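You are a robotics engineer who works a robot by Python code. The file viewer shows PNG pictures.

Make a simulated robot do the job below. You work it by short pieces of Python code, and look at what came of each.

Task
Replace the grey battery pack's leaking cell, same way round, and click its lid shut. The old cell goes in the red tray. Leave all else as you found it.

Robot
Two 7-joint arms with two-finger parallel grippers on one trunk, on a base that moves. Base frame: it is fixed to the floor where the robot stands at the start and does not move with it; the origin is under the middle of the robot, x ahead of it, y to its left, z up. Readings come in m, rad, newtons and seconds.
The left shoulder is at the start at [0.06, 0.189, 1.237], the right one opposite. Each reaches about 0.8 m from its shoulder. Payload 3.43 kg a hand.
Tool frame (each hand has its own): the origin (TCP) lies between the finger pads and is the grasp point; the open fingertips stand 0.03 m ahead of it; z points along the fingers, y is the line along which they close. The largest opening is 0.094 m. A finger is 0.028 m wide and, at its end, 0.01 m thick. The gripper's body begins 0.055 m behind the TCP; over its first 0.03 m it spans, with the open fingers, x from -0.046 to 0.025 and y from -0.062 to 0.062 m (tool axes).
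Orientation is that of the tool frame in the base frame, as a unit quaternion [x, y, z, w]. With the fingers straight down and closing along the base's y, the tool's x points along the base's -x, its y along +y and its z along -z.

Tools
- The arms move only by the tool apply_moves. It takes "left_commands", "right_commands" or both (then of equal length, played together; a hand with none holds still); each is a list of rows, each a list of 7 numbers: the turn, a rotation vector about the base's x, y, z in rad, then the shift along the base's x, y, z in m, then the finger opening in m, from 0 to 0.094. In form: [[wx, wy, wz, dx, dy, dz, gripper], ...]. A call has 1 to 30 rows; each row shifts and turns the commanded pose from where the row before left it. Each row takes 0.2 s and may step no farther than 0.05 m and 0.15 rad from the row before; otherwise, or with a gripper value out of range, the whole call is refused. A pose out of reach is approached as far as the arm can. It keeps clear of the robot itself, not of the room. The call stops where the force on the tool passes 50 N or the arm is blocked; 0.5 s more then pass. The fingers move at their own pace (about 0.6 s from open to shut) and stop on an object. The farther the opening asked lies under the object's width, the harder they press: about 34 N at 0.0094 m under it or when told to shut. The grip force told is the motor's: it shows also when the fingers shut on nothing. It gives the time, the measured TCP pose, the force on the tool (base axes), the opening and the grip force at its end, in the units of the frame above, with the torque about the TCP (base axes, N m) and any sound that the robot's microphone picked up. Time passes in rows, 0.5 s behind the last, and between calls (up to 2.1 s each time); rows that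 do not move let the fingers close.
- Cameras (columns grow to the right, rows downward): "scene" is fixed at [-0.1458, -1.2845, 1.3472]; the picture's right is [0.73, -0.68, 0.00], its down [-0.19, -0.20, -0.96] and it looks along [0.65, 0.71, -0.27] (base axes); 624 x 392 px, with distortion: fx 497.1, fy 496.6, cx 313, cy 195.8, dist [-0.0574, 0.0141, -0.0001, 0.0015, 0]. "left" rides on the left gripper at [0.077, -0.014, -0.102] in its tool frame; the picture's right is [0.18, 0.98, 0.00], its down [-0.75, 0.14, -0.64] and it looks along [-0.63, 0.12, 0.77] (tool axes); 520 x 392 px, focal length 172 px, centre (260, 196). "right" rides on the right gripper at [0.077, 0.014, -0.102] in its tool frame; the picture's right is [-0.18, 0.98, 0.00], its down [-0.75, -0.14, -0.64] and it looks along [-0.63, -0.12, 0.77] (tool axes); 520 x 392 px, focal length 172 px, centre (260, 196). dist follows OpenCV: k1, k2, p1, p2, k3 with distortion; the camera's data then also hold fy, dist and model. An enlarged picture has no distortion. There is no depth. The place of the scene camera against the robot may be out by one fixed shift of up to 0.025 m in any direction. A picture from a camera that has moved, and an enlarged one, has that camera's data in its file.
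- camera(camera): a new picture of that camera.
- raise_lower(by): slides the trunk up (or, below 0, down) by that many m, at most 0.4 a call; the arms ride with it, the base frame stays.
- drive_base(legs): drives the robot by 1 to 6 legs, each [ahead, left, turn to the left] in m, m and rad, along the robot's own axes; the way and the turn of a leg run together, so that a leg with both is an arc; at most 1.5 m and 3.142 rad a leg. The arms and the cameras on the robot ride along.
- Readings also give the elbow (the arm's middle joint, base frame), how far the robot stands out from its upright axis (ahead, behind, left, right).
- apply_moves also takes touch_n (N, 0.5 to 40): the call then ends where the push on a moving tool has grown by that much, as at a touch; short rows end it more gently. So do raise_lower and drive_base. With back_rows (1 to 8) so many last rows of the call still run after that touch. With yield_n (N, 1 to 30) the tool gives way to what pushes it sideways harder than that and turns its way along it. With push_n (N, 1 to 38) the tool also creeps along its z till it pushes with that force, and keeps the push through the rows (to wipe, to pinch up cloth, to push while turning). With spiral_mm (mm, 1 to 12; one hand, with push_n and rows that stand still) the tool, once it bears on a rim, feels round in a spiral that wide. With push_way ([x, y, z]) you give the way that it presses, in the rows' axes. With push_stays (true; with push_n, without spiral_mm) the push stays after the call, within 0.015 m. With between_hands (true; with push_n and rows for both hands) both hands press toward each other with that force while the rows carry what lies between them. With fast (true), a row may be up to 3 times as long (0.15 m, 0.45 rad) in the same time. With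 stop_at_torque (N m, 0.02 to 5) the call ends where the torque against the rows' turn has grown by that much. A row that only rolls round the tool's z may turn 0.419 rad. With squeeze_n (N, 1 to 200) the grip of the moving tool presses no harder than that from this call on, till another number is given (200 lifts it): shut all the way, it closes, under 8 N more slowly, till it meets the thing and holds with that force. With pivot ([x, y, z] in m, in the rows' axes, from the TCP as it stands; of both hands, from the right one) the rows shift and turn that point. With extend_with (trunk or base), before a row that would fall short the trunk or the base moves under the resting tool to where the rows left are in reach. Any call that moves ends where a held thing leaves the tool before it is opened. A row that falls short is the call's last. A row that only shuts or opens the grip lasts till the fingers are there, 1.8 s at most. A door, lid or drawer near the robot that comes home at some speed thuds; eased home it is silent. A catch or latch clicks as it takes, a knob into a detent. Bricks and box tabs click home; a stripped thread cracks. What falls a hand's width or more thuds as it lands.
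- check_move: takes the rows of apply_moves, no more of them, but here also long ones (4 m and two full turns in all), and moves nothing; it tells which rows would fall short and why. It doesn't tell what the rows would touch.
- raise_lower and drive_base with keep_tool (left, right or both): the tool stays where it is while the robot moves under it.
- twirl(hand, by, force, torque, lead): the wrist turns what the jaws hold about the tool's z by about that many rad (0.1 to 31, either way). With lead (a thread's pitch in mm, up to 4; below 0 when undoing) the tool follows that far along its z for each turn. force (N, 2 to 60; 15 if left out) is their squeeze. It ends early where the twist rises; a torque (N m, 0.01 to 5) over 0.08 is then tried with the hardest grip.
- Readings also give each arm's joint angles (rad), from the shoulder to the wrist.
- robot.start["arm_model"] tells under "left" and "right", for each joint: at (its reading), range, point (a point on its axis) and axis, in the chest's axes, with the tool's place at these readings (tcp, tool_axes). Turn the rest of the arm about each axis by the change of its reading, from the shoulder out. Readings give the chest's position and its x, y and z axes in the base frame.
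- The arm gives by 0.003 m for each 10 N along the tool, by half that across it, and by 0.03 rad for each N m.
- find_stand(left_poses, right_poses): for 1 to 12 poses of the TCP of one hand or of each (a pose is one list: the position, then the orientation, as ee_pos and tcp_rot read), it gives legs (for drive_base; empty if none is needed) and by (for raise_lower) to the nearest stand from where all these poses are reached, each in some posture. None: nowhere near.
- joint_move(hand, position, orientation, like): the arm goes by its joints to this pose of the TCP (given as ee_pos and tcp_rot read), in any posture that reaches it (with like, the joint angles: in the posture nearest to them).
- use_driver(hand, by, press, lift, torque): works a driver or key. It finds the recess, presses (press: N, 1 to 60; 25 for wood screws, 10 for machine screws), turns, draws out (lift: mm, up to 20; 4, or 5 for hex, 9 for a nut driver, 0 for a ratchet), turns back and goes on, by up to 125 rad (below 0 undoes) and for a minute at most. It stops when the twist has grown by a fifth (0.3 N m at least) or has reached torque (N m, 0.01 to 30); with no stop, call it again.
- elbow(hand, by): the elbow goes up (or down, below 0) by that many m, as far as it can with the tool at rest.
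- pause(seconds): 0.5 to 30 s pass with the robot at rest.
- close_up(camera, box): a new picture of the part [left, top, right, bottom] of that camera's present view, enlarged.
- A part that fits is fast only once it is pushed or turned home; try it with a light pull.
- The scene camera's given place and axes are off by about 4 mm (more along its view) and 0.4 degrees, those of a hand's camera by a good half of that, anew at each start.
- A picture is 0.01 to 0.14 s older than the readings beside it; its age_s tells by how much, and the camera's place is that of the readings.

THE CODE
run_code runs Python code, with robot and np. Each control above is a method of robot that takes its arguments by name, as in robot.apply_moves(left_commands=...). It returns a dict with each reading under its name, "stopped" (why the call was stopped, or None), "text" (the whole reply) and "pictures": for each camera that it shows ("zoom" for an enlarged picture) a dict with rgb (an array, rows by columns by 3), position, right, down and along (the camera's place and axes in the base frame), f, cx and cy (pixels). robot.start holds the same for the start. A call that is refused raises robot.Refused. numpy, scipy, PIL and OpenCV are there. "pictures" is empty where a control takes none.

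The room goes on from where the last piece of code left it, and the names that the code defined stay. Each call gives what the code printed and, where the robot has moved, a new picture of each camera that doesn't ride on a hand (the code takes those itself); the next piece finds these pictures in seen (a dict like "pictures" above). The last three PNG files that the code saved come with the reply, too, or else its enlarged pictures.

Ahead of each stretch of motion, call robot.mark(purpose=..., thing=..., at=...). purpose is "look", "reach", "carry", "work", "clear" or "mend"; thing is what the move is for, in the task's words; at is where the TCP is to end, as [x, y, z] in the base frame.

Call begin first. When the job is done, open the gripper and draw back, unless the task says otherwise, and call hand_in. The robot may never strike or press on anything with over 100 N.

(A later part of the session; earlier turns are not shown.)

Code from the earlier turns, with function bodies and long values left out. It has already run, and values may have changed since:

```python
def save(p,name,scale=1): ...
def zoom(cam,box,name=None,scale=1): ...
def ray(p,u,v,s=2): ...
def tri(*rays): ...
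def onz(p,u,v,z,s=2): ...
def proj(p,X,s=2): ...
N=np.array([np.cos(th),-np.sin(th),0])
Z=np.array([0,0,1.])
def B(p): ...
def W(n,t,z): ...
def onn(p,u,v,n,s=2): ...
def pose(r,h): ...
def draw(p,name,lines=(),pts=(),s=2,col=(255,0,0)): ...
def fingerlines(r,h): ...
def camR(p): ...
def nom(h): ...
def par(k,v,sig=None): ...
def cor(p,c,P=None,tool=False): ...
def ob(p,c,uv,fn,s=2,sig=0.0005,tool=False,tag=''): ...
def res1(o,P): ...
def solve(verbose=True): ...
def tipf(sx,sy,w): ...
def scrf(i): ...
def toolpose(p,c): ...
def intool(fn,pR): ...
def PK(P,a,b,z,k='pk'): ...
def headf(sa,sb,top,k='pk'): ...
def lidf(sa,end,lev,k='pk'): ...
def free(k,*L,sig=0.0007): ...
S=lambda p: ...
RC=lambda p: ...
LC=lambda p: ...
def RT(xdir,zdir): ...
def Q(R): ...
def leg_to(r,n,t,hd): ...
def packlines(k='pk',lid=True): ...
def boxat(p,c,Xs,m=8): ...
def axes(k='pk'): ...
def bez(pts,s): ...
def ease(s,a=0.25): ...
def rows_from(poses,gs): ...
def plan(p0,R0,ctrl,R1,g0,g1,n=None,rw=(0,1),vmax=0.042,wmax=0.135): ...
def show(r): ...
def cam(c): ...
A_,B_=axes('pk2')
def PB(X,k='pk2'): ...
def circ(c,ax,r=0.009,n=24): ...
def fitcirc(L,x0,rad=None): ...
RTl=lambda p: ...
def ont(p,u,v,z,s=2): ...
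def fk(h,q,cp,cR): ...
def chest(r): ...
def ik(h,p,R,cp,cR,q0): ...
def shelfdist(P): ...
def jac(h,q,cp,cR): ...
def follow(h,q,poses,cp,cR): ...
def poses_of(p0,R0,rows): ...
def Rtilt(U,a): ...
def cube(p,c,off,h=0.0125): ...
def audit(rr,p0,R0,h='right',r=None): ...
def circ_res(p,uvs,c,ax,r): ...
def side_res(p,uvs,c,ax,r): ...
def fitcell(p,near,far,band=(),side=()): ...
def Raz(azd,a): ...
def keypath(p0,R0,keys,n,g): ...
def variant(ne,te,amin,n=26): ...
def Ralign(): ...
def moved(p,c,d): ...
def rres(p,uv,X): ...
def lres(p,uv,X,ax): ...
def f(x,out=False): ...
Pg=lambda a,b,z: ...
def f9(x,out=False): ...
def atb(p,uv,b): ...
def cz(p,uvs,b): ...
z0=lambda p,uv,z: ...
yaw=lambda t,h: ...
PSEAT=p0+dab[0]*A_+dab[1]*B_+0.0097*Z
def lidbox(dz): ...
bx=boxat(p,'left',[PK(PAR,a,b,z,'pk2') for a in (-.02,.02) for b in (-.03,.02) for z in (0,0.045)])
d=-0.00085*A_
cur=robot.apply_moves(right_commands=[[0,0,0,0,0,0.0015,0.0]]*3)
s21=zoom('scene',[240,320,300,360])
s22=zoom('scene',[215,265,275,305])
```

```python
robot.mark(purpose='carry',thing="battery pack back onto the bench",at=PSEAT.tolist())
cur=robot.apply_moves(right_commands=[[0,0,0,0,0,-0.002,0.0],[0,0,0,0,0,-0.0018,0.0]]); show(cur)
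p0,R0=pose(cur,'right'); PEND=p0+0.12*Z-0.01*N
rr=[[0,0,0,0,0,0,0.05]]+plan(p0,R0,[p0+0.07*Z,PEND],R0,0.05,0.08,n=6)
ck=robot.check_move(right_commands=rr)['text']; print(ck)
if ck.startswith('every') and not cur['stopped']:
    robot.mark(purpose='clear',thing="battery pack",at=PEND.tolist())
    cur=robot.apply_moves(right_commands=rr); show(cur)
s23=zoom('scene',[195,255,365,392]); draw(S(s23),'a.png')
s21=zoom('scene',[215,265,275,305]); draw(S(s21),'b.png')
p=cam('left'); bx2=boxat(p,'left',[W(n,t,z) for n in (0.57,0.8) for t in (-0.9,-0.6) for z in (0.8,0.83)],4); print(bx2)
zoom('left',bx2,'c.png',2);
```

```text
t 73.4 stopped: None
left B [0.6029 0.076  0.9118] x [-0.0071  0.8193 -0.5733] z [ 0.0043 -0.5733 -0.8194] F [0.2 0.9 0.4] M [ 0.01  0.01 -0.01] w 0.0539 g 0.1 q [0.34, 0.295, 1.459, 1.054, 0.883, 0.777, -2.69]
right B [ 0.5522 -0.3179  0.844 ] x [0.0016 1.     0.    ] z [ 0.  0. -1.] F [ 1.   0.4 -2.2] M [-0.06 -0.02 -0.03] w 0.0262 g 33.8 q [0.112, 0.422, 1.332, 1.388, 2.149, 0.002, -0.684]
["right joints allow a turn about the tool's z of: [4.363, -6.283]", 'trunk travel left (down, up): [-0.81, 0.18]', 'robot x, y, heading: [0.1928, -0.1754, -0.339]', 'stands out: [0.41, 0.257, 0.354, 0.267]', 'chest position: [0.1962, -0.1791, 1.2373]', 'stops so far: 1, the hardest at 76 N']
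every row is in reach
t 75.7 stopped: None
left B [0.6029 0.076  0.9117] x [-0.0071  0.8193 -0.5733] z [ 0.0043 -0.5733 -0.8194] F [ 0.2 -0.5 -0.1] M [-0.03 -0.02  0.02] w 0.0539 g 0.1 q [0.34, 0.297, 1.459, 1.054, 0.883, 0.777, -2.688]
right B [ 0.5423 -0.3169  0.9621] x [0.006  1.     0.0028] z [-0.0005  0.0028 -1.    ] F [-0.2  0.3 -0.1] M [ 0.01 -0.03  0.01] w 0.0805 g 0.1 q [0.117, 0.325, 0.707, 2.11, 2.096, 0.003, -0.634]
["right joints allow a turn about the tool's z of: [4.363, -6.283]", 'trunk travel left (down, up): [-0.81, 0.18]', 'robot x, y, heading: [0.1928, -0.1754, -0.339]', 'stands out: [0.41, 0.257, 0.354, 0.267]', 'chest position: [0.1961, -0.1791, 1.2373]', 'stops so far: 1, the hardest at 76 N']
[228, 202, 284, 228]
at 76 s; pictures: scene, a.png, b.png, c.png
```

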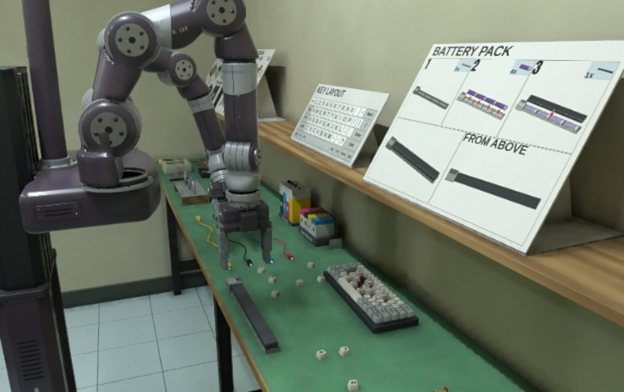

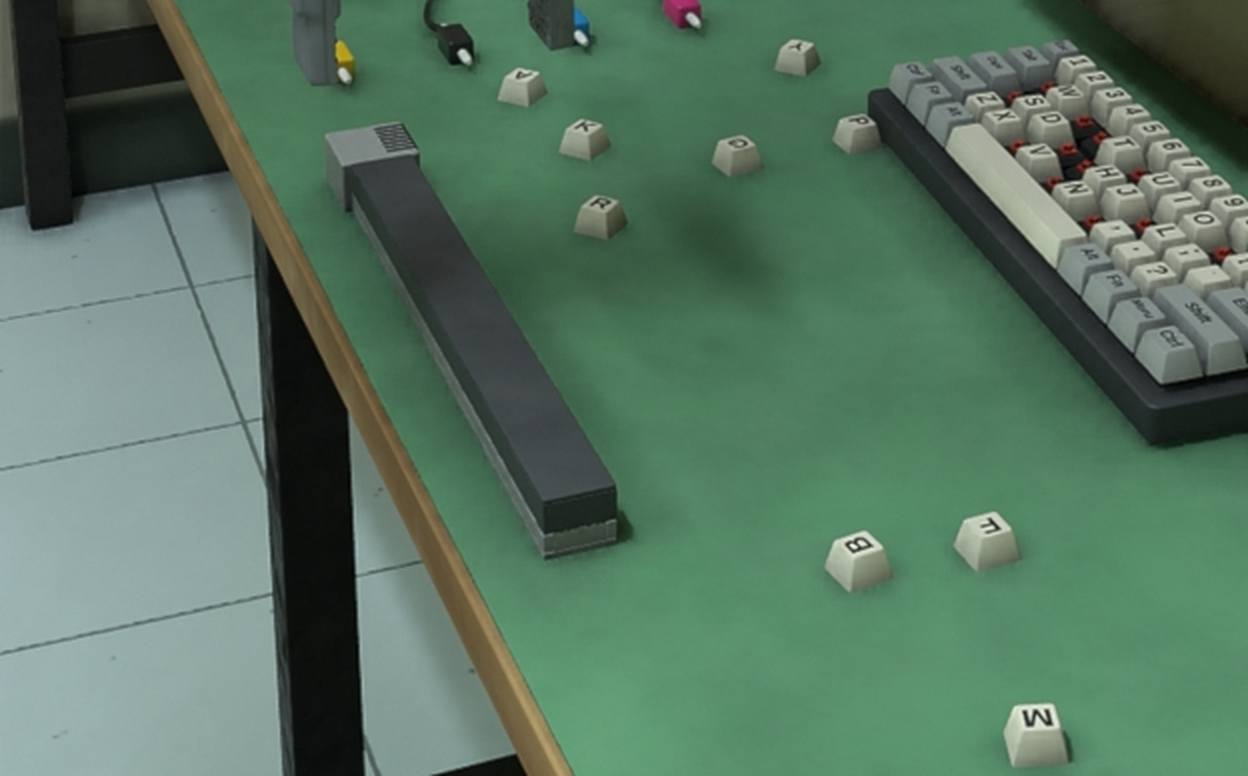

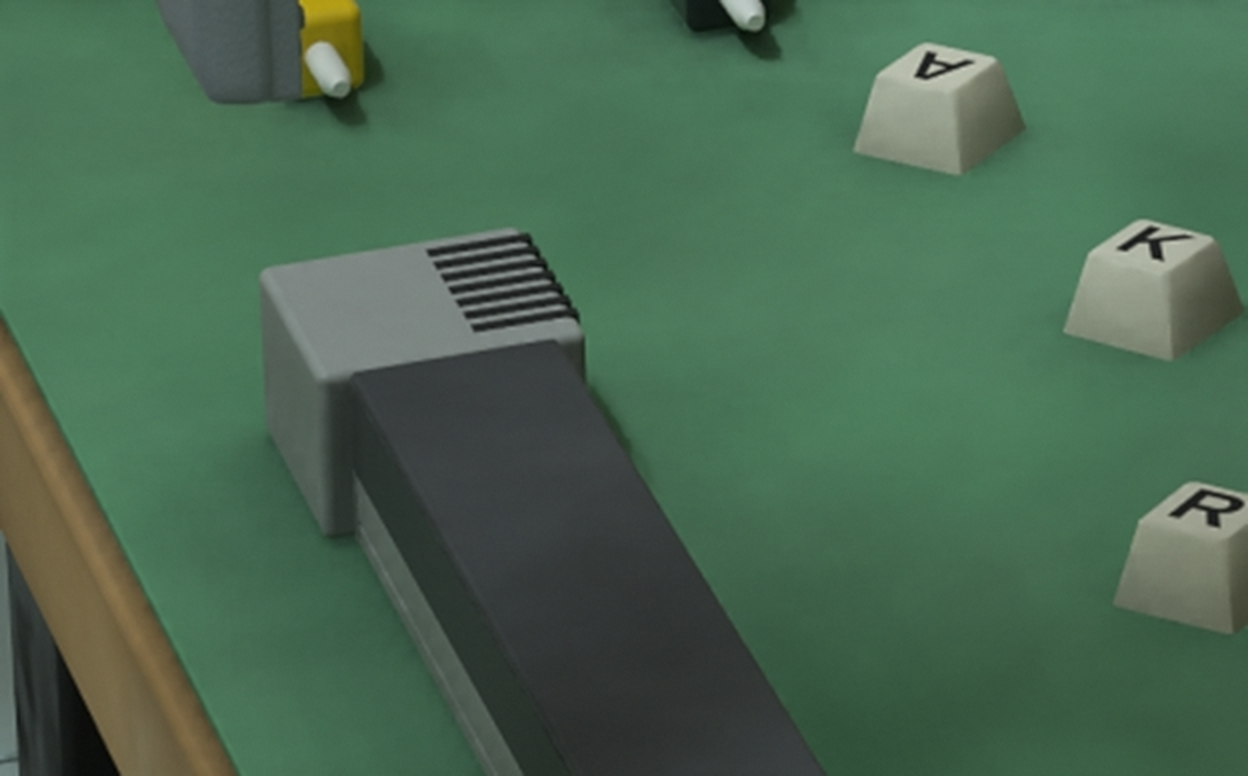

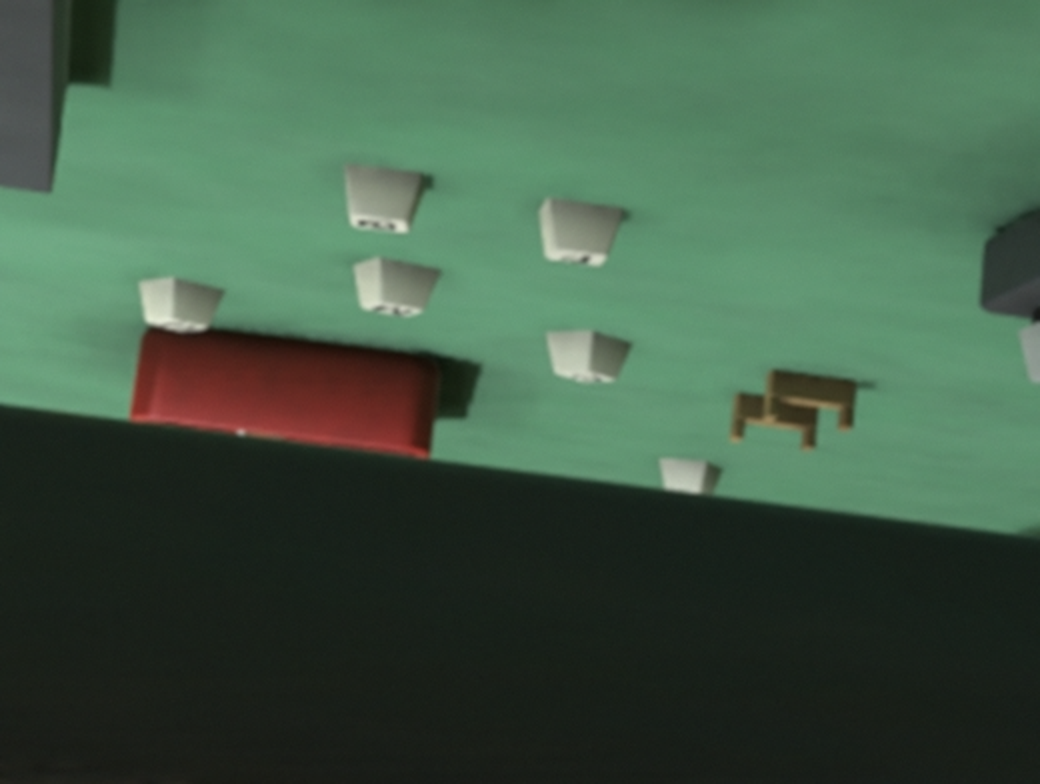

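Request:
hand_in()

```text
Handed in.
```

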